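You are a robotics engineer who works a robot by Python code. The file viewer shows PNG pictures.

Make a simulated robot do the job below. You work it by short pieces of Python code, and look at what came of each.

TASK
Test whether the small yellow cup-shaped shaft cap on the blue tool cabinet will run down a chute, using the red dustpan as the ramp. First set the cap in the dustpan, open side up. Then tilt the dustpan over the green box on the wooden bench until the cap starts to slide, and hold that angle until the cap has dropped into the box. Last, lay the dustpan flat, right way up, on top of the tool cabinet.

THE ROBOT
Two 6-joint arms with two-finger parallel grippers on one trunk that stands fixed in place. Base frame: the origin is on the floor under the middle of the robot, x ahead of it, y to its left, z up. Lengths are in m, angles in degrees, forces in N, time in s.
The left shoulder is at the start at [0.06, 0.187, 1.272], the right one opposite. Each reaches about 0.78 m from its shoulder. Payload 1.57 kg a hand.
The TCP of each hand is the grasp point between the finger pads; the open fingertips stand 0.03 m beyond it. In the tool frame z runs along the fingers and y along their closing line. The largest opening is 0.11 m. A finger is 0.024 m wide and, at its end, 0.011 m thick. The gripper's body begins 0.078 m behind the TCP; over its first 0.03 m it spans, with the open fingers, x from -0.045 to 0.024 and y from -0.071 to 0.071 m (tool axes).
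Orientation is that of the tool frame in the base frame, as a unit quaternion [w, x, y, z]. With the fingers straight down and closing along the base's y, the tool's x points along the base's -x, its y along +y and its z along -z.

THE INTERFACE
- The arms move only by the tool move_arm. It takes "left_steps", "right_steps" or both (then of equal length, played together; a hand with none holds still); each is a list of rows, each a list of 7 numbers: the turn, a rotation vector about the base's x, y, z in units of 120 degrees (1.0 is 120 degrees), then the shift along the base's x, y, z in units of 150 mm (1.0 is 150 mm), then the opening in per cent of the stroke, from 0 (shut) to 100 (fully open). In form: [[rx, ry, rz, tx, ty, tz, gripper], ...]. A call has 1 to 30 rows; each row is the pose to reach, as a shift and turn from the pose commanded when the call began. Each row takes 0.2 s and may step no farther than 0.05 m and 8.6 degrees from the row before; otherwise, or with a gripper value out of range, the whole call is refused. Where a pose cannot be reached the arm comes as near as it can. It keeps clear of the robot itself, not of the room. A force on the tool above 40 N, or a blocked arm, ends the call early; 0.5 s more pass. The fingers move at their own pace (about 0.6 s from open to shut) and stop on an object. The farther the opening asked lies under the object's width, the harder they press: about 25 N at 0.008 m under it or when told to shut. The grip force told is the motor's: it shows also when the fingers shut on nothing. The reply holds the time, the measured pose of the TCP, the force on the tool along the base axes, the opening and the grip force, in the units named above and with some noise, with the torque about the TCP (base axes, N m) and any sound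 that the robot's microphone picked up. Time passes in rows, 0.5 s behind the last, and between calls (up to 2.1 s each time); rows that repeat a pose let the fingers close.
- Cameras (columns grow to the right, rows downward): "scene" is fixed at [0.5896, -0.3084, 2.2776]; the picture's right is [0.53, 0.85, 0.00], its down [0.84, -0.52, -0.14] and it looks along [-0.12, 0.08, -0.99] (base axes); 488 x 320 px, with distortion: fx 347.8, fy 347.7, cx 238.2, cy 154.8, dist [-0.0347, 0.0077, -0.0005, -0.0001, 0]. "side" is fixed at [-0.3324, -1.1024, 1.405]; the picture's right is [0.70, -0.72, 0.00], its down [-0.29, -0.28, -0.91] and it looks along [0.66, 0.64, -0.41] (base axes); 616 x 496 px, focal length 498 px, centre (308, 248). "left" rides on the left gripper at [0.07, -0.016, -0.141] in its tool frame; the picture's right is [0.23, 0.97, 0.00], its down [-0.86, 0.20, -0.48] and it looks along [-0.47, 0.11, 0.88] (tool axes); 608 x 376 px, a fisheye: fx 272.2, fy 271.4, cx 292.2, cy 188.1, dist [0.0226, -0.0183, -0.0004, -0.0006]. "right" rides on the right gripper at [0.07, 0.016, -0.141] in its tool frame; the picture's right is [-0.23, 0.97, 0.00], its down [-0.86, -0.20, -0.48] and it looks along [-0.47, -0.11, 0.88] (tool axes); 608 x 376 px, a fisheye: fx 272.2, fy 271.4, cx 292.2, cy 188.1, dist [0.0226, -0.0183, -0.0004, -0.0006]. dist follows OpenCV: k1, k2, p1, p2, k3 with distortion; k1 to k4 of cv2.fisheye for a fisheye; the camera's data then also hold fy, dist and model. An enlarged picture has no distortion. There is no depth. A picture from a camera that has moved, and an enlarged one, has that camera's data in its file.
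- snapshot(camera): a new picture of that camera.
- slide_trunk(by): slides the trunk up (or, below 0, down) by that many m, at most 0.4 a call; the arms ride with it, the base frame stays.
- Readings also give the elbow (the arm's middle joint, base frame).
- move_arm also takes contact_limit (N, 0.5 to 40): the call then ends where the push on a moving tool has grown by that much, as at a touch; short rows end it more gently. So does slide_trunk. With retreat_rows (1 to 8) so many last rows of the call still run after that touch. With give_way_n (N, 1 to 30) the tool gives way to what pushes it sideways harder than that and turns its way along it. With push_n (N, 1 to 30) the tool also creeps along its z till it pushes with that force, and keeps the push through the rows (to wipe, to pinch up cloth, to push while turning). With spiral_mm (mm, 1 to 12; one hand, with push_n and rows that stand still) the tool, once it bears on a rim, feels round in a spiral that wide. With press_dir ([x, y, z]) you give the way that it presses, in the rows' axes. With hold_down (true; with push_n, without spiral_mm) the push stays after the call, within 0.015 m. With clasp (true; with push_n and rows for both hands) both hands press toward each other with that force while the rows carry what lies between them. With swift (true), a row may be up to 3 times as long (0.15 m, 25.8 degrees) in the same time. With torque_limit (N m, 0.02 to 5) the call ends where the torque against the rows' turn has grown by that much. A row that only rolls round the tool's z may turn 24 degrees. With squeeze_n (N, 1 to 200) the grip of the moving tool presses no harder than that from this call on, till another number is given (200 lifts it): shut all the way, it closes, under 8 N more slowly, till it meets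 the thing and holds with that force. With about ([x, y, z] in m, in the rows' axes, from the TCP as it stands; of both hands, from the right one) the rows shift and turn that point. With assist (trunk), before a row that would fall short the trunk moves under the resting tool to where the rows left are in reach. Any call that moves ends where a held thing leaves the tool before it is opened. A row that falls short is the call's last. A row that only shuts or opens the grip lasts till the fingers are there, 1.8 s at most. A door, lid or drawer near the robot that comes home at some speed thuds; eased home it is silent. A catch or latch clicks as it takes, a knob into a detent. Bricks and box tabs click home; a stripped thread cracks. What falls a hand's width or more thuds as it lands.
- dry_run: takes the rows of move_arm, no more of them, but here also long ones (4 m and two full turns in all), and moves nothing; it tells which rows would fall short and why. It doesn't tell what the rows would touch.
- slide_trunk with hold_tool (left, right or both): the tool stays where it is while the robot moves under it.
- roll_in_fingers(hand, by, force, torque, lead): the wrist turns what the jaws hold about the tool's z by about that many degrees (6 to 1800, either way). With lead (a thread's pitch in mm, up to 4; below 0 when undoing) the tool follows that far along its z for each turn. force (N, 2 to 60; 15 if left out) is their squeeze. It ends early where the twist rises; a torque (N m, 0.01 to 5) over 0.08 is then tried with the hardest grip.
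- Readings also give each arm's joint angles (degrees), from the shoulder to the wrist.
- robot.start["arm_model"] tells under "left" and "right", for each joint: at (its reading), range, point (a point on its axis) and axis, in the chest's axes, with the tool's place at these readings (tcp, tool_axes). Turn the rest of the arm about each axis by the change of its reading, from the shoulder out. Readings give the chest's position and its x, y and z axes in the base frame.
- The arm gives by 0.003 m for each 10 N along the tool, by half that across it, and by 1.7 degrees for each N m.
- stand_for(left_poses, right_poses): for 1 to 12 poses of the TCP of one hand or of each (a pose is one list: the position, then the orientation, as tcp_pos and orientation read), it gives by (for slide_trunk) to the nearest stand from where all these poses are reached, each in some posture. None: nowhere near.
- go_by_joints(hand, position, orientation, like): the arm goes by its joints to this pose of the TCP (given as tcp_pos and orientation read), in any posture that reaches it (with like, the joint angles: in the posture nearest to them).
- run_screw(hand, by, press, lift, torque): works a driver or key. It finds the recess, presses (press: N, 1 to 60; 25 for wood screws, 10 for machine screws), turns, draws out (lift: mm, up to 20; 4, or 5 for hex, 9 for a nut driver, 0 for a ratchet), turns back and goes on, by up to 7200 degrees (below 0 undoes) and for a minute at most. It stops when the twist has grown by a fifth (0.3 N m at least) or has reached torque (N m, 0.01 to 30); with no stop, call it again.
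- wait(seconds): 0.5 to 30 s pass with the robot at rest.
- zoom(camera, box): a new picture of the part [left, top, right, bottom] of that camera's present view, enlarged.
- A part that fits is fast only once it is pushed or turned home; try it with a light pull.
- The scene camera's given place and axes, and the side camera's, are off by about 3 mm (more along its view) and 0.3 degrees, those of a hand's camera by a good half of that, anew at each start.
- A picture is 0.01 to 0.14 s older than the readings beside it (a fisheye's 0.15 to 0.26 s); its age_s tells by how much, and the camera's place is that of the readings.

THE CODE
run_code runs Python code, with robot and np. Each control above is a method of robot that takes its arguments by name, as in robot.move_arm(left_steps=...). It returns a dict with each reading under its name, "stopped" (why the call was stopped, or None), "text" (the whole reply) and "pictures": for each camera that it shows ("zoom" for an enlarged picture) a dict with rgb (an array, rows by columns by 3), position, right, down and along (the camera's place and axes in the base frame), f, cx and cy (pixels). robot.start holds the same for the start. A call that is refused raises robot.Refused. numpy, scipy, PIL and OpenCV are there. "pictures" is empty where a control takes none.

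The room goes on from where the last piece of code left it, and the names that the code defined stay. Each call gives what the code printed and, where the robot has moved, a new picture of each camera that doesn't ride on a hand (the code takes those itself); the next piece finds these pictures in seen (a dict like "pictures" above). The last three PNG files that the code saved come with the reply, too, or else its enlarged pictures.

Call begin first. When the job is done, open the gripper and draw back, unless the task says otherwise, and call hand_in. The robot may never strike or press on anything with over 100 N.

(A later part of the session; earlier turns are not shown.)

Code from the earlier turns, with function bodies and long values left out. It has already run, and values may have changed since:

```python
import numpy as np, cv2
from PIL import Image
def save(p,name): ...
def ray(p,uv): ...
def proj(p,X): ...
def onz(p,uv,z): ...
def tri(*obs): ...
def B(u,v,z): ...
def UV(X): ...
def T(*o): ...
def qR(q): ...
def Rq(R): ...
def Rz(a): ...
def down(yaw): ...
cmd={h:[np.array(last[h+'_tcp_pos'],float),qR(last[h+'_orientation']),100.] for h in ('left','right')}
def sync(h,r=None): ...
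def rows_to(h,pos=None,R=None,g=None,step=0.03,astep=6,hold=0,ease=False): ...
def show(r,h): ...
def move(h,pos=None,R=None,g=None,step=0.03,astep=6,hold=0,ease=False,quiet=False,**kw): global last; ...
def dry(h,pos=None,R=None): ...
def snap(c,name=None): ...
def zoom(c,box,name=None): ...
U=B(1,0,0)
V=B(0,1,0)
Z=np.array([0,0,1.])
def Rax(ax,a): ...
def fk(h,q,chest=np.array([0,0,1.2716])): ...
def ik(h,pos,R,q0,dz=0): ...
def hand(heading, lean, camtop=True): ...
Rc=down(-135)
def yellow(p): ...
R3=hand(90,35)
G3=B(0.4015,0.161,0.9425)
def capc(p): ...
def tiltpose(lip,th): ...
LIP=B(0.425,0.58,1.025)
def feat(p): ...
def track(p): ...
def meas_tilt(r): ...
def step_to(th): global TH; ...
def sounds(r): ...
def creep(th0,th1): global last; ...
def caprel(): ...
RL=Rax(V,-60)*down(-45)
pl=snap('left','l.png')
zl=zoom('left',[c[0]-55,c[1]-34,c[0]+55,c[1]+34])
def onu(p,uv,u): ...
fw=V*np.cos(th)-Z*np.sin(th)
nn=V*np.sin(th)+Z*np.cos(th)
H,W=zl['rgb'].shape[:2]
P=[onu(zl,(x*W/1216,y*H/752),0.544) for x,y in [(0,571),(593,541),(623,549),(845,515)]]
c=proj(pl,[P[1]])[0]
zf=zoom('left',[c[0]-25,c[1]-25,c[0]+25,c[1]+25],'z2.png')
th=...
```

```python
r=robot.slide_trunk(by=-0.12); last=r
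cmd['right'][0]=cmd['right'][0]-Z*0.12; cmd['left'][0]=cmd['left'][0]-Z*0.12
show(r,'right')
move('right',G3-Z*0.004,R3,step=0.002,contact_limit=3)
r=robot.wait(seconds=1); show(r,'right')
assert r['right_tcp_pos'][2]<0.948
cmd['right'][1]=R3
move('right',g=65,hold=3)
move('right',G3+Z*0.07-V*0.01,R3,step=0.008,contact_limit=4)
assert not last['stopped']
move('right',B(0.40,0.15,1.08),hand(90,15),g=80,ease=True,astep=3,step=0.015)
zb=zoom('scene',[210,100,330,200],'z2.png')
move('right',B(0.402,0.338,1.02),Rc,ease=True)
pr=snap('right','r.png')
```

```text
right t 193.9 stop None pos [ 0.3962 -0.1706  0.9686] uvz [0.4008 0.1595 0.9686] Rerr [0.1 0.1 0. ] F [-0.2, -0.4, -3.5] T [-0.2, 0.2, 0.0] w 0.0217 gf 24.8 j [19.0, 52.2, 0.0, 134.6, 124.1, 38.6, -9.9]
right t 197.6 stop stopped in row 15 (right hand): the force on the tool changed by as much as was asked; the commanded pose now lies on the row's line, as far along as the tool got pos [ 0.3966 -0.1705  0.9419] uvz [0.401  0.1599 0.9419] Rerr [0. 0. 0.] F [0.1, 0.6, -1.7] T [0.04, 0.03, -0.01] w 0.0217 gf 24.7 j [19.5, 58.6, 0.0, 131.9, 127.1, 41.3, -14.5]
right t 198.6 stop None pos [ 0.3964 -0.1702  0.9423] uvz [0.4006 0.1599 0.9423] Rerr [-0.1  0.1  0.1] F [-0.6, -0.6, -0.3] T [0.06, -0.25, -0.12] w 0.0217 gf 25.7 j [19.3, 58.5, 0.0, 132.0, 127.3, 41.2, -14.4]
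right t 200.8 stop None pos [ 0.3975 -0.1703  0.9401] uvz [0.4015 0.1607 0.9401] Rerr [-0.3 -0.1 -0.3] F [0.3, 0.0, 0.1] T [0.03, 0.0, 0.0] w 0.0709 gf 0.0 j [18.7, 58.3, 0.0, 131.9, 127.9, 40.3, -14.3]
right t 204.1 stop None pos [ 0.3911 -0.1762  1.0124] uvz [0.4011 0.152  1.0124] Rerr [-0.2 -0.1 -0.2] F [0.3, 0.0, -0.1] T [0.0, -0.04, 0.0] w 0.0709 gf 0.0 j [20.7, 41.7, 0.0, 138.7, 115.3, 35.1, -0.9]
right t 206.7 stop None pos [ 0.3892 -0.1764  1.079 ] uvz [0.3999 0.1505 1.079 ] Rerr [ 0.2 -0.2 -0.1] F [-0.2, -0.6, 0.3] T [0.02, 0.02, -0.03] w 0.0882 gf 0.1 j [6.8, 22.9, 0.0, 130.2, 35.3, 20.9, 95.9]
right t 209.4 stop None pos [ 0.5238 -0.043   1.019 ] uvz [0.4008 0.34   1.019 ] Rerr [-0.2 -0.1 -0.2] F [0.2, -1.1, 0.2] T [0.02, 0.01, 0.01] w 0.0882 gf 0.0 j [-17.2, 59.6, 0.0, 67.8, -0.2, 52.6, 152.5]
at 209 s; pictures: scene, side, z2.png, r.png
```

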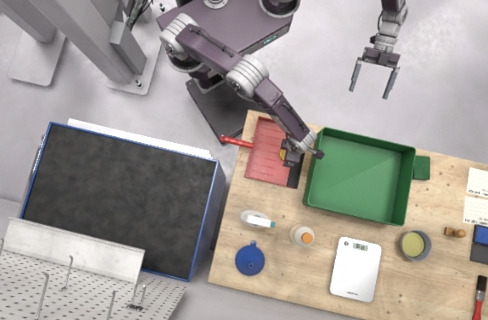

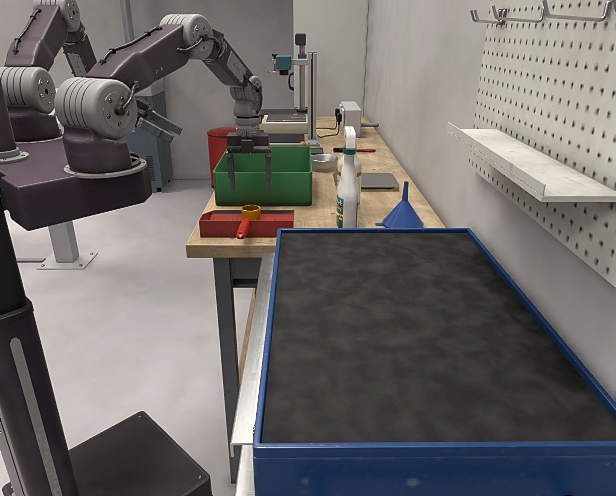

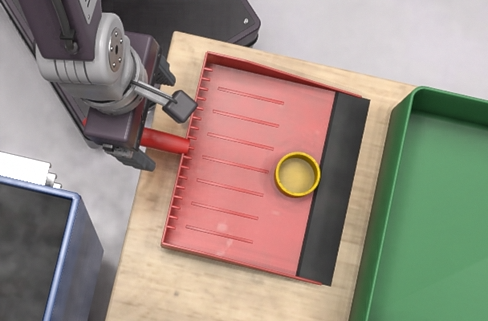

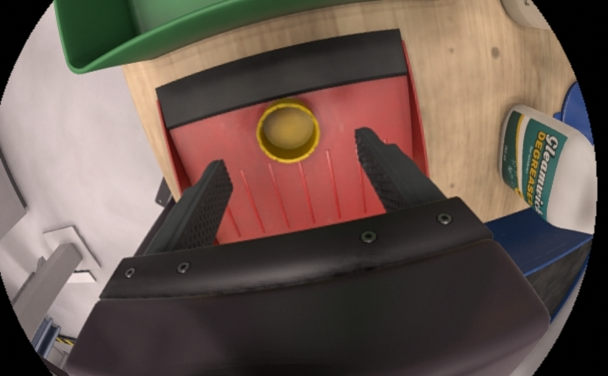

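```python
c1=UV(onz(pr,(288.5,133),0.931));c2=UV(onz(zb,(298,175),0.931));print(c1,c2)
c=(c1+c2)/2
GC2=B(c[0],c[1],0.9365)
move('right',GC2+Z*0.04,Rc,step=0.012,contact_limit=3)
assert not last['stopped']
move('right',GC2,Rc,step=0.006,contact_limit=3)
assert not last['stopped']
move('right',g=60,hold=1)
move('right',g=0,hold=6,squeeze_n=10)
zgrip2=last['right_tcp_pos'][2]
move('right',cmd['right'][0]+Z*0.06,ease=True,step=0.015)
pr=snap('right','r.png')
```

```text
[0.4001 0.3428 0.931 ] [0.4015 0.341  0.931 ]
right t 211.6 stop None pos [ 0.5258 -0.0414  0.975 ] uvz [0.4011 0.3425 0.975 ] Rerr [-0.2 -0.1 -0.2] F [-0.2, 0.5, 1.4] T [0.01, -0.01, -0.01] w 0.0882 gf 0.0 j [-17.4, 65.9, 0.0, 65.2, -0.1, 48.8, 152.7]
right t 214.1 stop stopped in row 7 (right hand): the force on the tool changed by as much as was asked; the commanded pose now lies on the row's line, as far along as the tool got pos [ 0.5254 -0.0399  0.9345] uvz [0.3997 0.3433 0.9345] Rerr [0. 0. 0.] F [0.4, 0.2, 2.0] T [0.04, 0.03, 0.03] w 0.0882 gf 0.0 j [-17.5, 72.1, 0.0, 61.7, 0.0, 46.1, 152.6]
Traceback (most recent call last):
  File "code41", line 8, in <module>
    assert not last['stopped']
           ^^^^^^^^^^^^^^^^^^^
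AssertionError
at 214 s; pictures: scene, side
```

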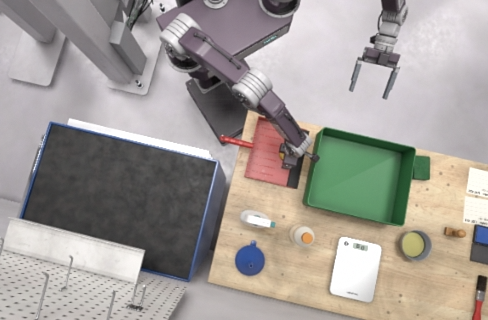

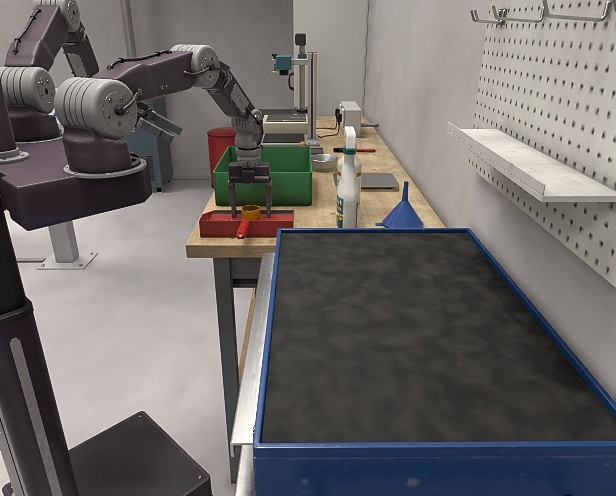

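```python
move('right',B(0.4008,0.342,0.940),Rc,hold=1)
pr=snap('right','r.png')
zc=zoom('side',[200,160,300,240],'z3.png')
```

```text
right t 214.7 stop None pos [ 0.5246 -0.0413  0.9404] uvz [0.4002 0.3417 0.9404] Rerr [-0.1 -0.1 -0.1] F [0.7, 0.2, 0.3] T [0.01, 0.01, -0.02] w 0.0882 gf 0.0 j [-17.4, 70.8, 0.0, 63.2, -0.1, 45.8, 152.6]
at 215 s; pictures: scene, side, r.png, z3.png
```

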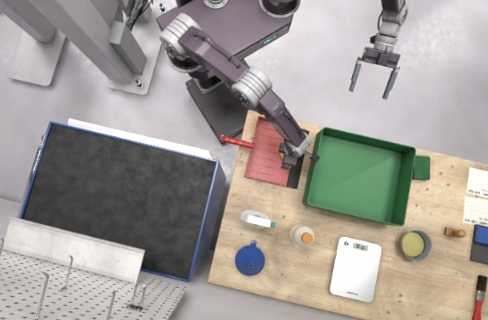

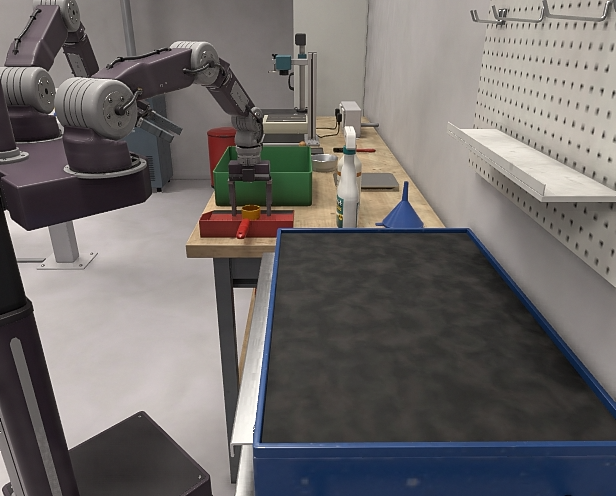

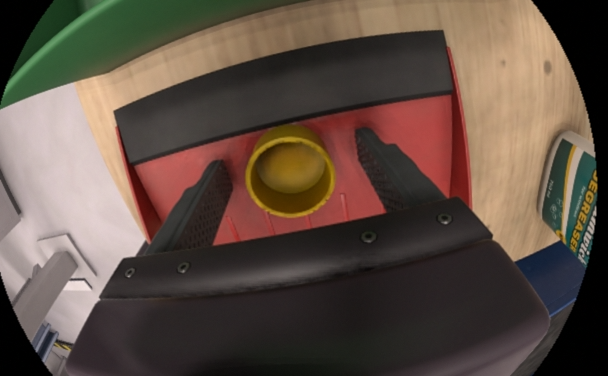

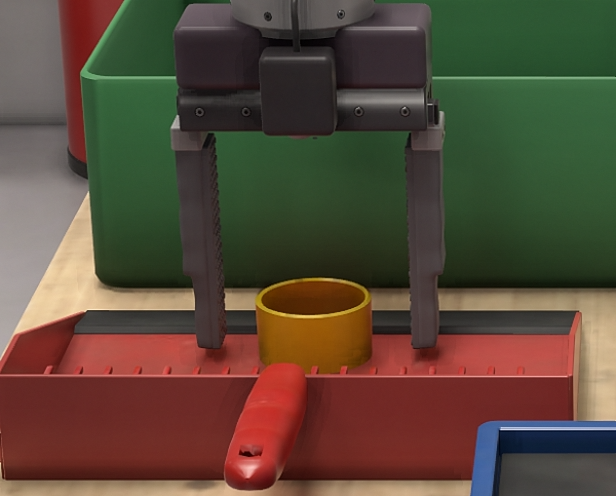

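```python
move('right',g=60,hold=1)
move('right',g=0,hold=6,squeeze_n=10)
zgrip2=last['right_tcp_pos'][2]
move('right',cmd['right'][0]+Z*0.06,ease=True,step=0.015)
move('right',B(0.4015,0.25,1.0),Rc,ease=True,step=0.02)
move('right',B(0.4015,0.25,zgrip2+0.006),Rc,step=0.008,contact_limit=3)
assert not last['stopped']
move('right',B(0.4015,0.237,zgrip2+0.005),Rc,step=0.003,contact_limit=2.5)
pr=snap('right','r.png')
zc=zoom('side',[200,160,300,240],'z3.png')
```

```text
right t 215.5 stop None pos [ 0.5245 -0.0415  0.9407] uvz [0.4002 0.3415 0.9407] Rerr [-0.2 -0.1 -0.1] F [0.4, 0.5, -0.5] T [-0.02, 0.02, -0.04] w 0.0658 gf 0.0 j [-17.4, 70.8, 0.0, 63.1, -0.2, 46.0, 152.6]
right t 218.1 stop None pos [ 0.5247 -0.0417  0.9407] uvz [0.4005 0.3415 0.9407] Rerr [-0.2 -0.1 -0.1] F [0.8, 0.6, 0.6] T [0.03, -0.01, 0.0] w 0.0518 gf 10.0 j [-17.3, 70.9, 0.0, 63.0, -0.1, 46.1, 152.5]
right t 219.8 stop None pos [ 0.5244 -0.0412  1.0001] uvz [0.3999 0.3417 1.0001] Rerr [-0.2 -0.1 -0.1] F [0.5, -0.2, 0.4] T [-0.03, 0.01, 0.0] w 0.0518 gf 9.4 j [-17.4, 62.0, 0.0, 67.1, -0.1, 50.9, 152.6]
right t 221.7 stop None pos [ 0.4622 -0.1065  1.0014] uvz [0.4021 0.2515 1.0014] Rerr [-0.2 -0.1 -0.1] F [-1.4, 0.2, -0.5] T [-0.01, 0.02, 0.0] w 0.0518 gf 9.6 j [-11.2, 49.3, 0.0, 96.2, -0.1, 34.4, 146.5]
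right t 224.2 stop None pos [ 0.4622 -0.1074  0.9472] uvz [0.4028 0.2509 0.9472] Rerr [-0.2 -0.1 -0.1] F [0.3, 0.0, -0.2] T [-0.02, 0.0, 0.03] w 0.0518 gf 9.7 j [-11.2, 57.9, 0.0, 93.9, -0.2, 28.2, 146.5]
right t 225.8 stop None pos [ 0.4531 -0.1163  0.9472] uvz [0.4026 0.2382 0.9472] Rerr [-0.2 -0.1 -0.1] F [-0.1, -0.7, 0.5] T [0.0, -0.03, -0.01] w 0.0518 gf 9.5 j [-10.2, 56.6, 0.0, 97.4, -0.2, 25.9, 145.5]
at 226 s; pictures: scene, side, r.png, z3.png
```

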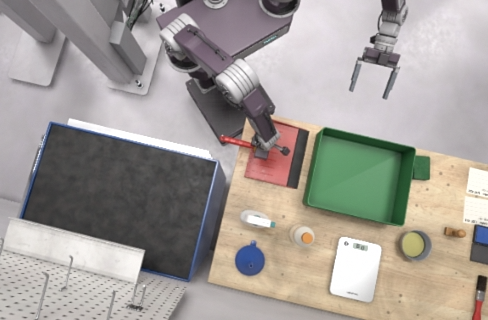

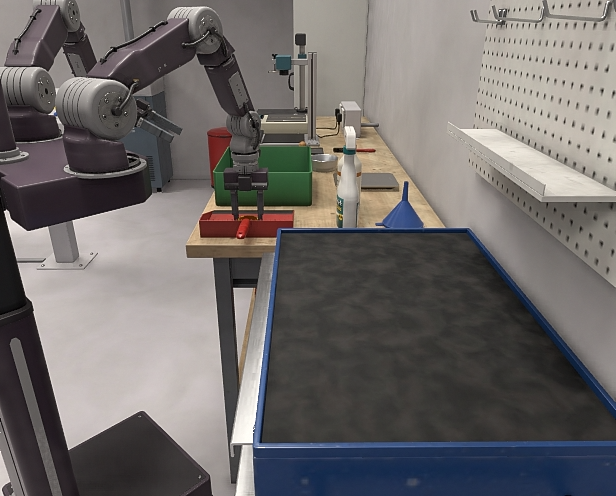

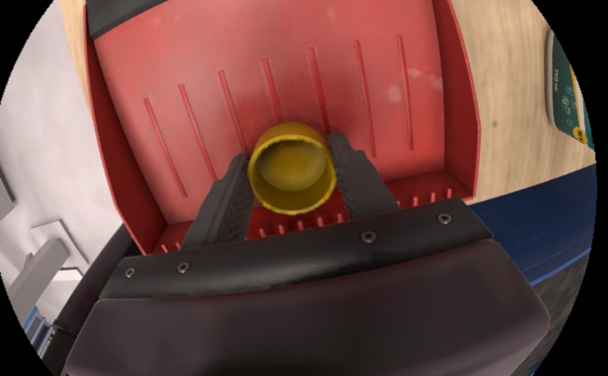

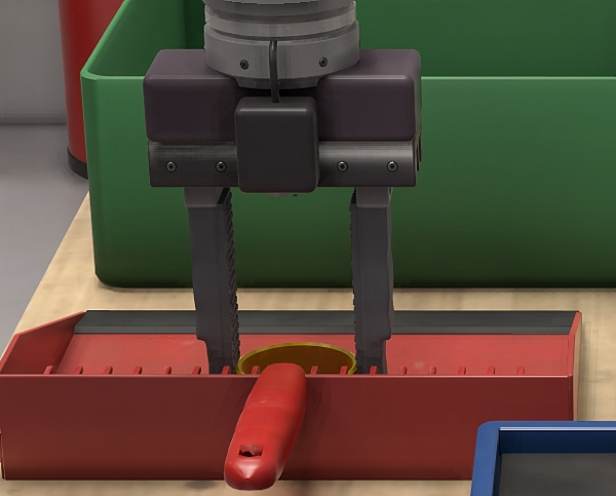

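```python
move('right',B(0.4015,0.236,zgrip2-0.004),Rc,step=0.0015,contact_limit=2)
move('right',g=70,hold=4)
move('right',cmd['right'][0]+Z*0.11,Rc,ease=True,step=0.015,squeeze_n=200)
move('right',B(0.40,0.15,1.08),hand(90,15),ease=True)
pr2=snap('right')
zb=zoom('scene',[210,100,330,200],'z2.png')
move('right',G3+Z*0.07-V*0.01,R3,g=65,ease=True,astep=3,step=0.015)
pr=snap('right','r.png');print(proj(pr,[G3]))
```

```text
right t 227.8 stop stopped in row 7 (right hand): the force on the tool changed by as much as was asked; the commanded pose now lies on the row's line, as far along as the tool got pos [ 0.4514 -0.1169  0.9398] uvz [0.4018 0.2365 0.9398] Rerr [0. 0. 0.] F [-0.3, 0.0, 1.1] T [-0.02, 0.02, 0.0] w 0.0518 gf 9.1 j [-10.1, 57.7, 0.0, 97.3, -0.2, 25.0, 145.4]
right t 229.1 stop None pos [ 0.4508 -0.118   0.9392] uvz [0.4022 0.2353 0.9392] Rerr [-0.   0.1 -0. ] F [-0.2, 0.4, -0.5] T [0.01, -0.02, -0.01] w 0.0769 gf 0.1 j [-10.1, 57.6, 0.0, 97.5, -0.3, 25.0, 145.5]
right t 231.9 stop None pos [ 0.4518 -0.1155  1.0501] uvz [0.4011 0.2378 1.0501] Rerr [ 0.6  0.1 -0.1] F [0.2, 0.9, 0.1] T [0.0, -0.01, 0.02] w 0.0769 gf 0.1 j [-9.7, 40.6, 0.0, 100.3, 0.9, 39.1, 144.2]
right t 233.5 stop None pos [ 0.3895 -0.1772  1.0796] uvz [0.4007 0.1501 1.0796] Rerr [0.1 0.1 0.1] F [0.6, -0.3, 0.3] T [0.02, -0.02, 0.03] w 0.0769 gf 0.0 j [7.1, 22.7, 0.0, 129.9, 33.9, 21.5, 96.7]
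right t 235.8 stop None pos [ 0.39   -0.1776  1.0124] uvz [0.4014 0.1502 1.0124] Rerr [0.  0.3 0.3] F [-0.6, 0.3, -0.5] T [0.01, 0.0, 0.03] w 0.072 gf 0.0 j [21.1, 41.6, 0.0, 138.4, 113.4, 35.0, 0.3]
[[301.0018 179.113 ]]
at 236 s; pictures: scene, side, z2.png, r.png
```

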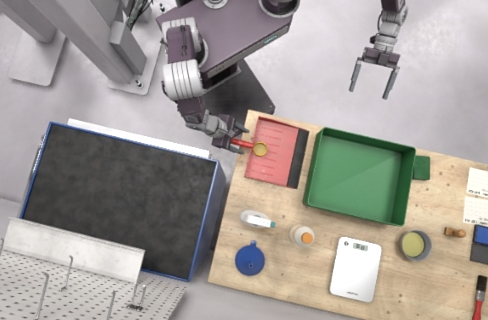

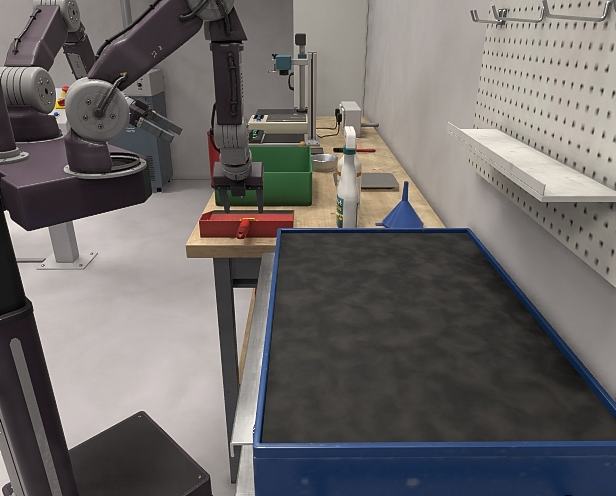

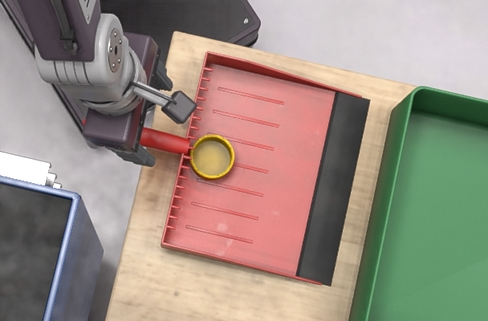

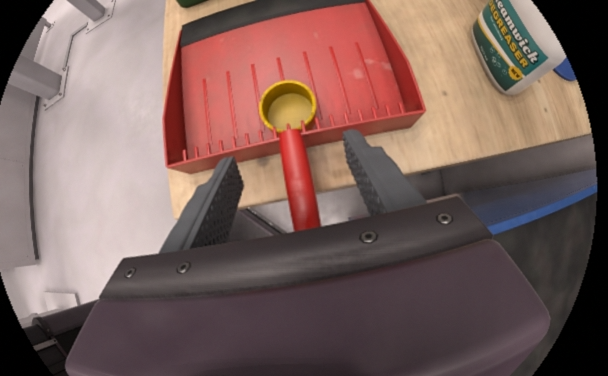

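```python
G3=B(0.4005,0.161,0.9425)
move('right',G3,R3,step=0.007,contact_limit=3)
assert not last['stopped']
move('right',g=32,hold=1)
move('right',g=0,hold=4,squeeze_n=200)
Rgrip=qR(last['right_orientation']);print(meas_tilt(last))
move('right',cmd['right'][0]+Z*0.025,step=0.004,ease=True)
r=robot.wait(seconds=1); show(r,'right')
pr=snap('right','r.png')
zc=zoom('side',[160,140,340,270],'z3.png')
```

```text
right t 239.0 stop None pos [ 0.3977 -0.1687  0.9425] uvz [0.4005 0.1619 0.9425] Rerr [0.  0.3 0.3] F [-0.4, 0.1, 0.2] T [0.0, -0.01, -0.01] w 0.072 gf 0.0 j [19.0, 57.9, 0.0, 131.5, 126.2, 39.9, -13.0]
right t 240.0 stop None pos [ 0.3981 -0.1691  0.9429] uvz [0.4011 0.1619 0.9429] Rerr [0.  0.3 0.3] F [0.5, 0.1, 0.7] T [-0.04, -0.03, -0.01] w 0.035 gf 0.0 j [19.0, 57.8, 0.0, 131.4, 126.0, 39.7, -12.7]
right t 241.6 stop None pos [ 0.3976 -0.1691  0.9425] uvz [0.4007 0.1616 0.9425] Rerr [ 0.3 -0.1  0.1] F [0.3, -0.2, 0.3] T [0.0, -0.11, -0.07] w 0.0217 gf 25.3 j [19.2, 58.1, 0.0, 131.6, 126.3, 40.2, -13.3]
0.06457967826605682
right t 243.8 stop None pos [ 0.397  -0.1693  0.9662] uvz [0.4004 0.161  0.9662] Rerr [ 0.1 -0.   0.2] F [0.7, 0.7, -2.0] T [-0.2, 0.21, 0.02] w 0.0217 gf 24.8 j [19.2, 52.5, 0.0, 134.3, 123.5, 38.5, -9.8]
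right t 244.8 stop None pos [ 0.3971 -0.1693  0.9661] uvz [0.4005 0.1611 0.9661] Rerr [ 0.1 -0.   0.2] F [0.7, 0.1, -2.1] T [-0.18, 0.2, 0.03] w 0.0217 gf 24.8 j [19.2, 52.5, 0.0, 134.3, 123.5, 38.5, -9.8]
at 245 s; pictures: scene, side, r.png, z3.png
```

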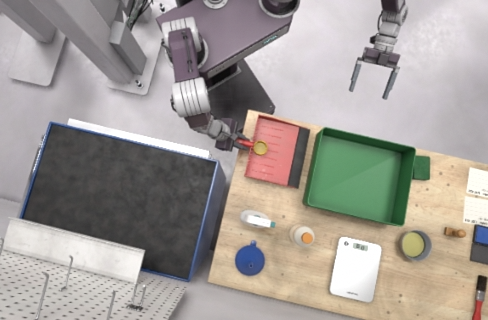

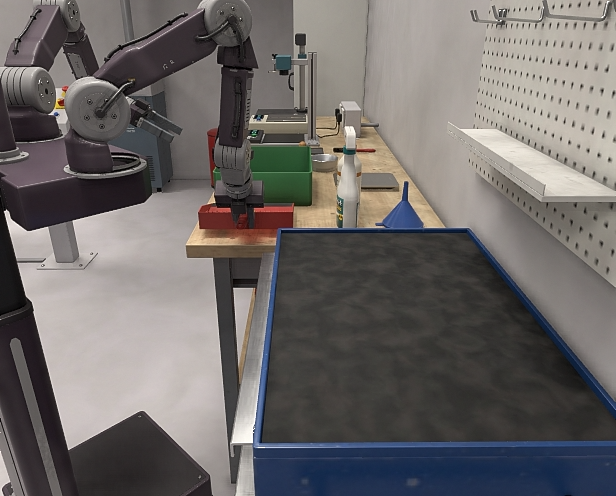

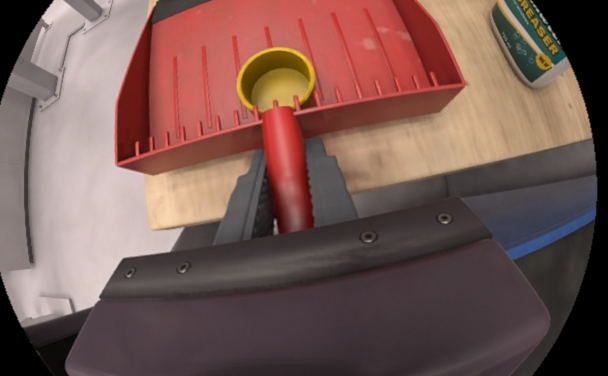

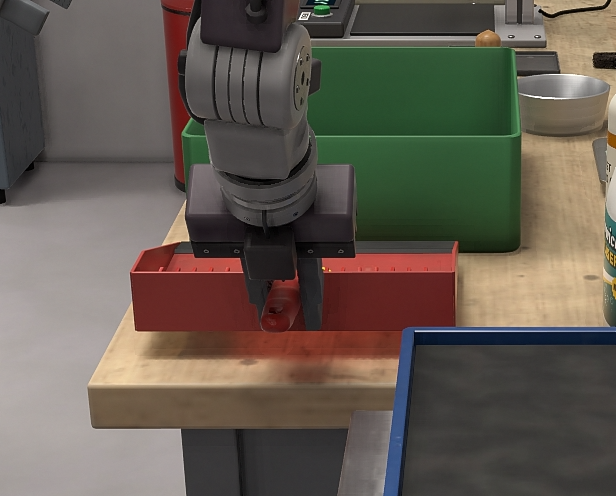

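```python
r=robot.slide_trunk(by=0.12); last=r
cmd['right'][0]=cmd['right'][0]+Z*0.12; cmd['left'][0]=cmd['left'][0]+Z*0.12
p,R=tiltpose(LIP,0)
move('right',p+Z*0.008,R,ease=True,step=0.012)
pr=snap('right','r.png')
import math
def sim(th,mul,L=0.104,hb=0.0027):
    t=math.radians(th);gx=9.81*math.sin(t);gy=-9.81*math.cos(t);r=0.027;h=0.011;I=0.00052
    a0=gx+0.3*gy
    vx=math.sqrt(2*a0*(L-0.001));x=-r-0.001;y=h-0.000005;vy=w=a=0;dt=1e-5;k=1e6;c=700
    def prof(px):
        if px<0: return 0,0,0.3
        if px<0.005: return px*hb/0.005,hb/0.005,mul
        if px<0.046: return hb-(px-0.005)*0.14,-0.14,mul
        return -1,0,mul
    for i in range(60000):
        fx=gx;fy=gy;tq=0;ca=math.cos(a);sa=math.sin(a);cs=[]
        for s in (-r,r):
            rx=s*ca+h*sa;ry=s*sa-h*ca;hh,sl,mu=prof(x+rx);n=math.hypot(1,sl)
            d=(hh-y-ry)/n
            if d>0: cs.append((rx,ry,-sl/n,1/n,d,mu))
        rx=0.005-x;ry=hb-y;lx=rx*ca+ry*sa;ly=-rx*sa+ry*ca
        if abs(lx)<r-0.0002 and ly>-h: cs.append((rx,ry,-sa,ca,ly+h,mul))
        for rx,ry,nx,ny,d,mu in cs:
            ux=vx-w*ry;uy=vy+w*rx;N=max(0,k*d-c*(ux*nx+uy*ny));ut=ux*ny-uy*nx
            T_=-mu*N*math.tanh(ut/0.003);Fx=N*nx+T_*ny;Fy=N*ny-T_*nx
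            fx+=Fx;fy+=Fy;tq+=rx*Fy-ry*Fx
        vx+=fx*dt;vy+=fy*dt;w+=tq/I*dt;x+=vx*dt;y+=vy*dt;a+=w*dt
        if x>0.04: return 'over %.2f'%vx
        if i>3000 and vx<0.004: return 'stuck %.3f'%(x+r)
    return 'slow %.3f'%(x+r)
for mul in (0.3,0.45,0.6):
    print(mul,[(th,sim(th,mul)) for th in (18,18.5,19,20,21,23,25,28)])
```

```text
right t 251.9 stop None pos [ 0.5328 -0.0698  1.0765] uvz [0.4261 0.3274 1.0765] Rerr [ 0.1 -0.   0.2] F [-0.4, 0.3, -2.2] T [-0.21, 0.19, -0.02] w 0.0217 gf 25.0 j [-2.8, 59.9, 0.0, 102.4, 112.0, 24.7, 29.3]
0.3 [(18, 'slow 0.012'), (18.5, 'over 0.39'), (19, 'over 0.40'), (20, 'over 0.44'), (21, 'over 0.50'), (23, 'over 0.58'), (25, 'over 0.69'), (28, 'over 0.78')]
0.45 [(18, 'stuck 0.003'), (18.5, 'stuck 0.004'), (19, 'stuck 0.008'), (20, 'stuck 0.022'), (21, 'over 0.36'), (23, 'over 0.46'), (25, 'over 0.57'), (28, 'over 0.71')]
0.6 [(18, 'stuck 0.002'), (18.5, 'stuck 0.002'), (19, 'stuck 0.003'), (20, 'stuck 0.004'), (21, 'stuck 0.010'), (23, 'slow 0.041'), (25, 'over 0.37'), (28, 'over 0.53')]
at 252 s; pictures: scene, side, r.png
```

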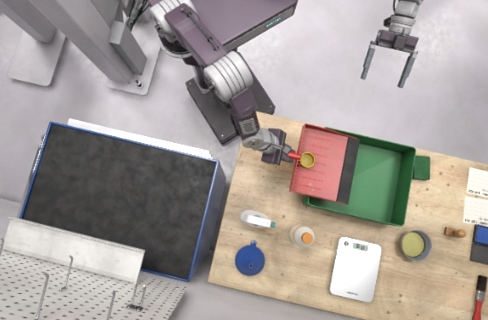

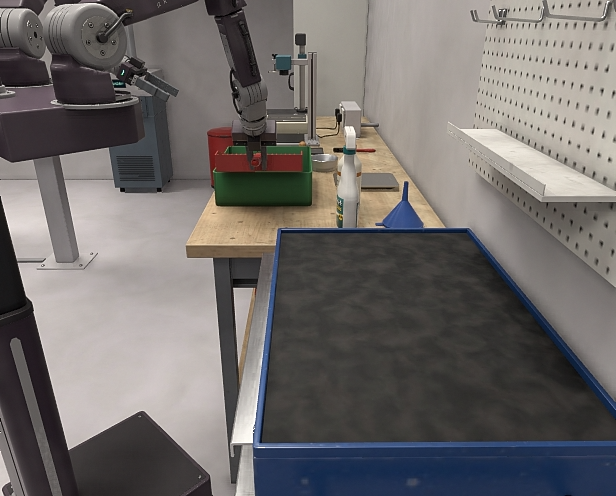

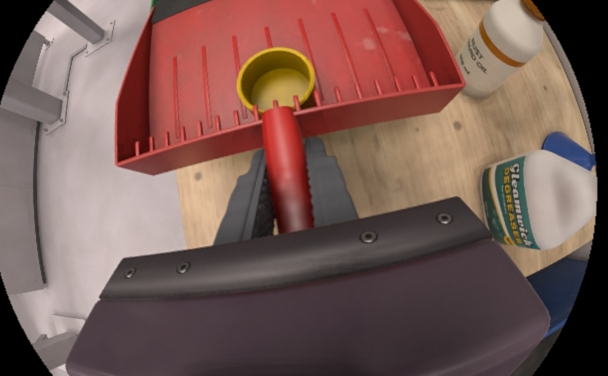

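```python
for th in (5,10,15):
    p,R=tiltpose(LIP+Z*(0.008-0.001*min(th,14)),th); move('right',p,R,astep=0.6,ease=True,quiet=True)
    print(th,round(meas_tilt(last),1))
last=robot.wait(seconds=0.5);show(last,'right')
pr=snap('right','r.png')
zb=zoom('scene',[260,110,420,235],'z2.png')
```

```text
5 5.2
10 10.0
15 15.5
right t 261.7 stop None pos [ 0.5462 -0.0557  1.1263] uvz [0.4256 0.3468 1.1263] Rerr [0.3 0.4 0.2] F [-0.2, 0.2, -3.5] T [-0.21, 0.21, -0.01] w 0.0217 gf 25.2 j [-9.6, 53.9, 0.0, 87.9, 29.0, 24.6, 119.4]
at 262 s; pictures: scene, side, r.png, z2.png
```

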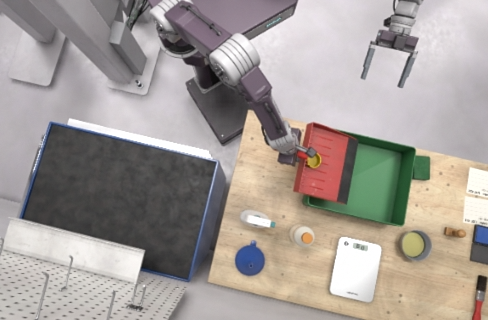

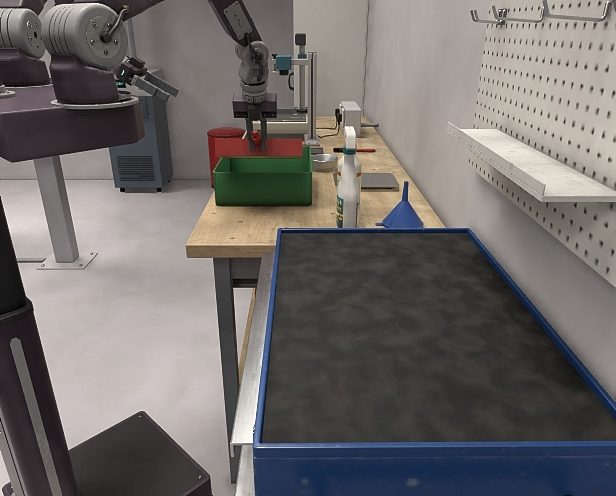

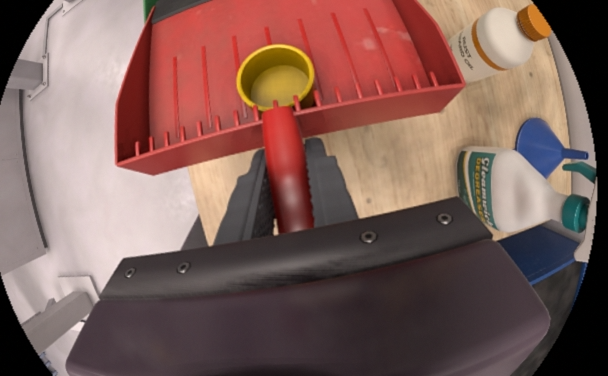

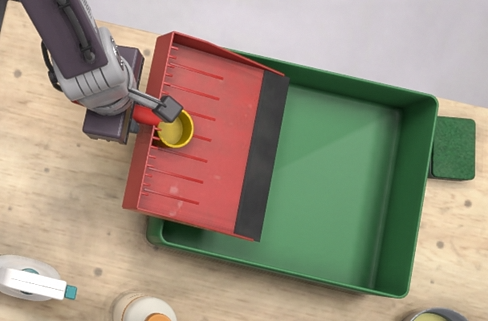

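```python
p,R=tiltpose(LIP+Z*(0.008-0.014),19.6)
move('right',p,R,astep=2.4)
print(round(meas_tilt(last),1),sounds(last))
ims=[zoom('scene',[280,120,420,230])['rgb']]
for i in range(5):
    last=robot.wait(seconds=0.5); ims.append(zoom('scene',[280,120,420,230])['rgb']); print(last['clock'],round(meas_tilt(last),1),sounds(last))
Image.fromarray(np.vstack([np.hstack(ims[:3]),np.hstack(ims[3:])])).save('seq.png')
```

```text
right t 262.7 stop None pos [ 0.5534 -0.0498  1.1445] uvz [0.4265 0.3561 1.1445] Rerr [0.2 0.2 0.1] F [-0.5, -0.2, -2.5] T [-0.16, 0.22, -0.01] w 0.0217 gf 24.8 j [-11.5, 54.1, 0.0, 80.1, 15.6, 33.9, 134.3]
19.9 []
263.2 19.9 []
263.7 19.9 []
264.2 19.9 []
264.7 19.9 []
265.2 19.9 []
at 265 s; pictures: scene, side, seq.png
```

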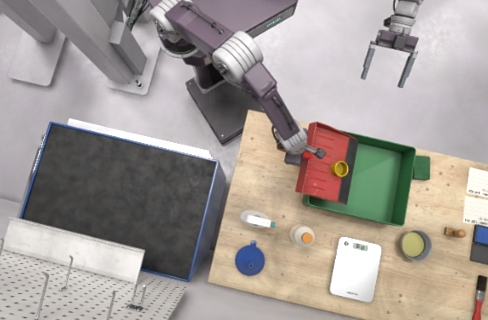

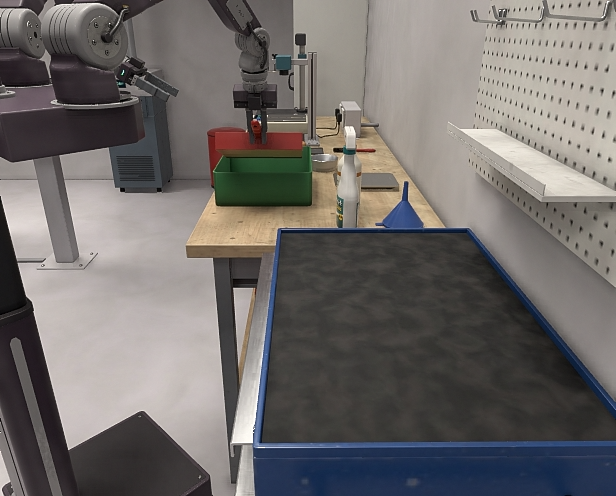

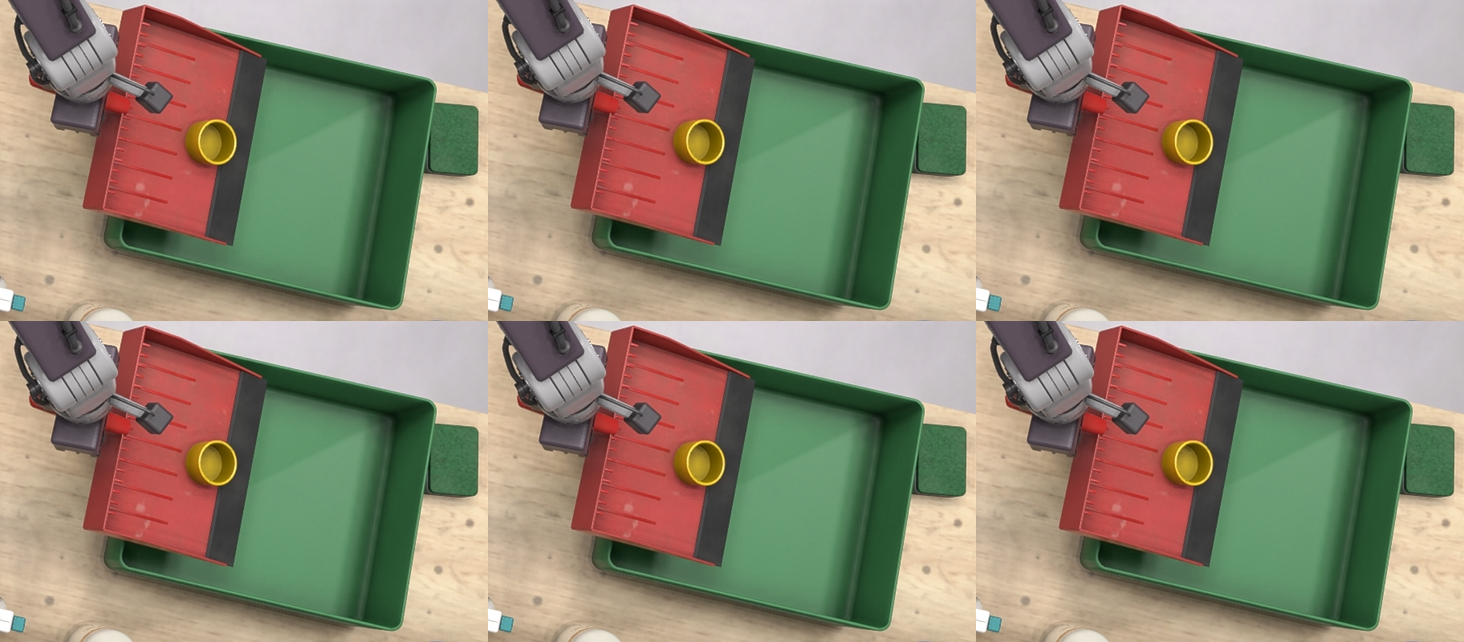

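```python
move('left',B(0.23,0.545,1.15),RL,ease=True,step=0.015)
pl=snap('left','l.png')
c=proj(pl,[B(0.425,0.535,1.045)])[0];print(c)
zl=zoom('left',[c[0]-45,c[1]-40,c[0]+35,c[1]+40]);Image.fromarray(zl['rgb'][::-1,::-1]).resize((1000,1000),Image.LANCZOS).save('z1.png')
print(zl['rgb'].shape)
```

```text
left t 268.2 stop None pos [0.5465 0.2207 1.1515] uvz [0.2304 0.5425 1.1515] Rerr [0.  0.2 0.2] F [0.9, -0.3, 0.1] T [0.0, 0.0, 0.0] w 0.11 gf 0.0 j [28.4, 61.0, 0.0, 99.7, 94.8, 56.3, -157.6]
[285.3591 108.1834]
(608, 608, 3)
at 268 s; pictures: scene, side, l.png, z1.png
```

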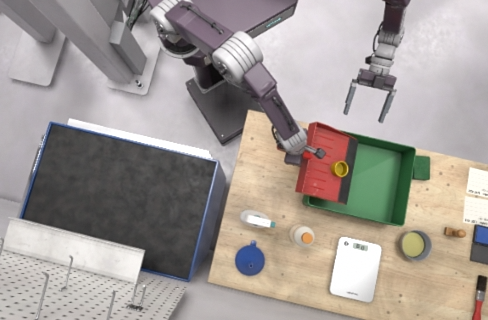

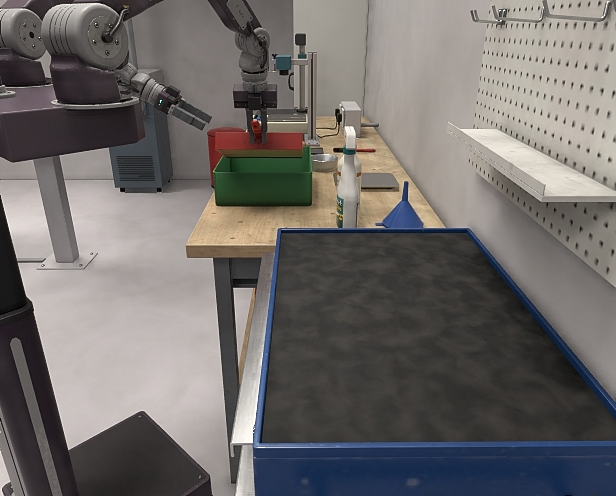

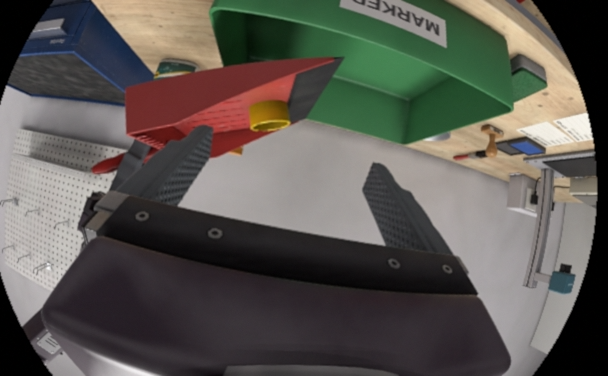

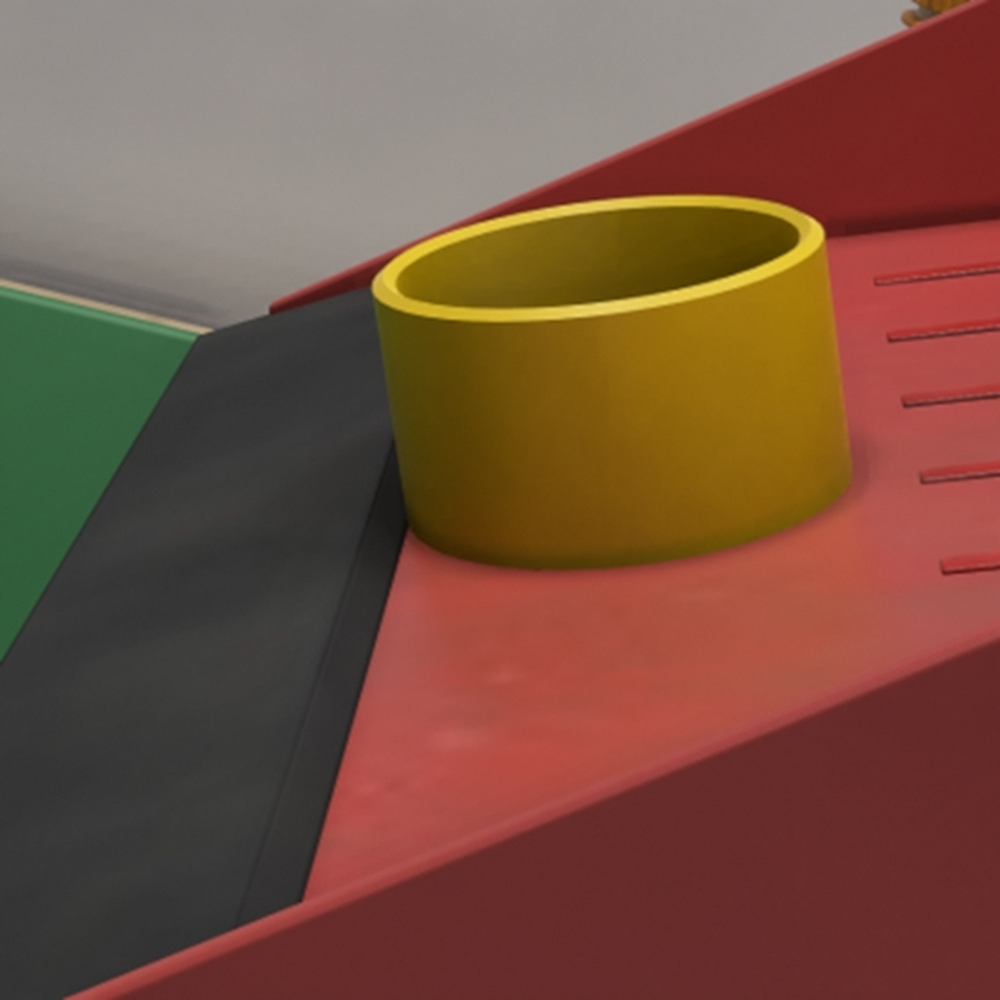

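```python
for mul in (0.7,0.8,1.0,1.2):
    print(mul,[(th,sim(th,mul)) for th in (20,25,28,31,35,40,45)])
q=last['right_joint angles']
for lipv in (0.58,0.54,0.51):
  for th in (30,35,40,45,50,60):
    p,R=tiltpose(B(0.425,lipv,1.0),th);qq,e=ik('right',p,R,q,0.15);print(lipv,th,UV(p),qq,e)
```

```text
0.7 [(20, 'stuck 0.003'), (25, 'stuck 0.023'), (28, 'over 0.36'), (31, 'over 0.53'), (35, 'over 0.68'), (40, 'over 0.82'), (45, 'over 0.89')]
0.8 [(20, 'stuck 0.002'), (25, 'stuck 0.004'), (28, 'stuck 0.021'), (31, 'over 0.37'), (35, 'over 0.48'), (40, 'over 0.75'), (45, 'over 0.80')]
1.0 [(20, 'stuck 0.000'), (25, 'stuck 0.001'), (28, 'stuck 0.002'), (31, 'stuck 0.002'), (35, 'stuck 0.003'), (40, 'stuck 0.008'), (45, 'over 0.87')]
1.2 [(20, 'stuck 0.000'), (25, 'stuck 0.001'), (28, 'stuck 0.002'), (31, 'stuck 0.002'), (35, 'stuck 0.004'), (40, 'stuck 0.006'), (45, 'over 0.71')]
0.58 30 [0.425  0.3833 1.1644] [-16.  69.   0.  49.   3.  58. 149.] 0.0
0.58 35 [0.425  0.3984 1.1809] [-18.  83.   0.  14.   0.  81. 153.] 0.028
0.58 40 [0.425  0.4149 1.196 ] [-19.  82.   0.  14.  -2.  80. 155.] 0.158
0.58 45 [0.425  0.4326 1.2097] [-21.  80.   0.  14.  -4.  79. 156.] 0.294
0.58 50 [0.425  0.4514 1.2217] [-22.  79.   0.  14.  -6.  77. 157.] 0.436
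0.58 60 [0.425  0.4919 1.2407] [-25.  78.   0.  14. -10.  72. 159.] 0.734
0.54 30 [0.425  0.3433 1.1644] [-14.  60.   0.  68.   4.  48. 146.] 0.0
0.54 35 [0.425  0.3584 1.1809] [-16.  66.   0.  51.   0.  63. 151.] 0.0
0.54 40 [0.425  0.3749 1.196 ] [-18.  82.   0.  14.  -2.  87. 153.] 0.021
0.54 45 [0.425  0.3926 1.2097] [-19.  80.   0.  14.  -4.  86. 154.] 0.156
0.54 50 [0.425  0.4114 1.2217] [-21.  79.   0.  14.  -6.  85. 156.] 0.296
0.54 60 [0.425  0.4519 1.2407] [-24.  78.   0.  14. -10.  80. 157.] 0.591
0.51 30 [0.425  0.3133 1.1644] [-12.  55.   0.  79.   4.  42. 143.] 0.0
0.51 35 [0.425  0.3284 1.1809] [-14.  59.   0.  66.   0.  55. 149.] 0.0
0.51 40 [0.425  0.3449 1.196 ] [-16.  67.   0.  46.  -2.  72. 152.] 0.0
0.51 45 [0.425  0.3626 1.2097] [-18.  80.   0.  14.  -4.  92. 153.] 0.053
0.51 50 [0.425  0.3814 1.2217] [-20.  79.   0.  14.  -6.  90. 154.] 0.193
0.51 60 [0.425  0.4219 1.2407] [-23.  77.   0.  14. -10.  86. 156.] 0.486
at 268 s; pictures: none, as the robot has not moved
```

```python
move('left',B(0.13,0.56,1.23),RL,ease=True,step=0.02)
for th in (12,6,0):
    p,R=tiltpose(LIP+Z*(0.008-0.001*min(th,14)),th); move('right',p,R,astep=1,ease=True,quiet=True)
move('right',B(0.4005,0.161,1.0875),R3,ease=True,step=0.012)
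r=robot.slide_trunk(by=-0.12); last=r
cmd['right'][0]=cmd['right'][0]-Z*0.12; cmd['left'][0]=cmd['left'][0]-Z*0.12
show(r,'right')
move('right',G3-Z*0.004,R3,step=0.002,contact_limit=3)
r=robot.wait(seconds=1); show(r,'right')
assert r['right_tcp_pos'][2]<0.948
cmd['right'][1]=R3
move('right',g=65,hold=3)
move('right',G3+Z*0.07-V*0.01,R3,step=0.008,contact_limit=4)
assert not last['stopped']
move('right',B(0.40,0.15,1.08),hand(90,15),g=80,ease=True,astep=3,step=0.015)
zb=zoom('scene',[210,100,330,200],'z2.png')
move('right',B(0.404,0.341,1.02),Rc,ease=True)
pr=snap('right','r.png')
```

```text
left t 270.8 stop None pos [0.4839 0.3032 1.2324] uvz [0.1278 0.5566 1.2324] Rerr [0.1 0.3 0.2] F [0.1, 0.9, 0.3] T [0.0, 0.01, 0.02] w 0.11 gf 0.1 j [43.8, 47.0, 0.0, 105.2, 76.0, 63.1, -148.5]
right t 283.1 stop None pos [ 0.398  -0.1705  1.0869] uvz [0.402  0.1609 1.0869] Rerr [0.2 0.2 0.4] F [-0.6, 0.2, -2.9] T [-0.23, 0.22, -0.02] w 0.0217 gf 25.0 j [19.3, 52.1, 0.0, 134.2, 122.8, 38.1, -9.1]
right t 285.0 stop None pos [ 0.3966 -0.171   0.9675] uvz [0.4014 0.1595 0.9675] Rerr [0.2 0.2 0.4] F [-0.3, 0.0, -3.4] T [-0.2, 0.19, -0.01] w 0.0217 gf 24.4 j [19.2, 52.8, 0.0, 133.9, 123.2, 38.3, -9.6]
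right t 288.4 stop stopped in row 15 (right hand): the force on the tool changed by as much as was asked; the commanded pose now lies on the row's line, as far along as the tool got pos [ 0.3975 -0.1698  0.9436] uvz [0.4011 0.161  0.9436] Rerr [0. 0. 0.] F [0.5, 0.4, -1.8] T [-0.06, 0.15, -0.05] w 0.0217 gf 24.7 j [19.7, 58.8, 0.0, 131.4, 126.2, 41.1, -14.1]
right t 289.4 stop None pos [ 0.3971 -0.1696  0.944 ] uvz [0.4007 0.1609 0.944 ] Rerr [-0.   0.1 -0.1] F [0.8, -0.4, -0.6] T [0.15, -0.14, -0.03] w 0.0217 gf 24.9 j [19.5, 58.7, 0.0, 131.5, 126.4, 41.1, -14.1]
right t 290.9 stop None pos [ 0.3971 -0.169   0.9438] uvz [0.4003 0.1613 0.9438] Rerr [0.1 0.1 0.2] F [1.0, -0.1, 0.0] T [-0.01, -0.02, 0.01] w 0.071 gf 0.1 j [19.0, 58.3, 0.0, 131.4, 126.5, 40.1, -13.5]
right t 294.0 stop None pos [ 0.3889 -0.1772  1.0119] uvz [0.4003 0.1497 1.0119] Rerr [0.  0.1 0.1] F [-1.2, 0.5, 0.9] T [-0.04, -0.02, -0.02] w 0.071 gf 0.1 j [21.1, 42.2, 0.0, 138.7, 114.8, 35.4, -1.2]
right t 296.5 stop None pos [ 0.3881 -0.1759  1.0815] uvz [0.3988 0.15   1.0815] Rerr [0.2 0.  0.2] F [-0.1, -0.7, 0.2] T [-0.03, -0.02, 0.02] w 0.0882 gf 0.0 j [7.3, 22.9, 0.0, 130.4, 35.9, 21.1, 94.3]
right t 299.7 stop None pos [ 0.526  -0.044   1.0182] uvz [0.4031 0.3408 1.0182] Rerr [0.3 0.1 0.2] F [-0.1, -0.3, -0.6] T [0.01, -0.01, 0.02] w 0.0882 gf 0.1 j [-16.7, 60.1, 0.0, 66.9, 0.5, 52.8, 151.3]
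at 300 s; pictures: scene, side, z2.png, r.png
```

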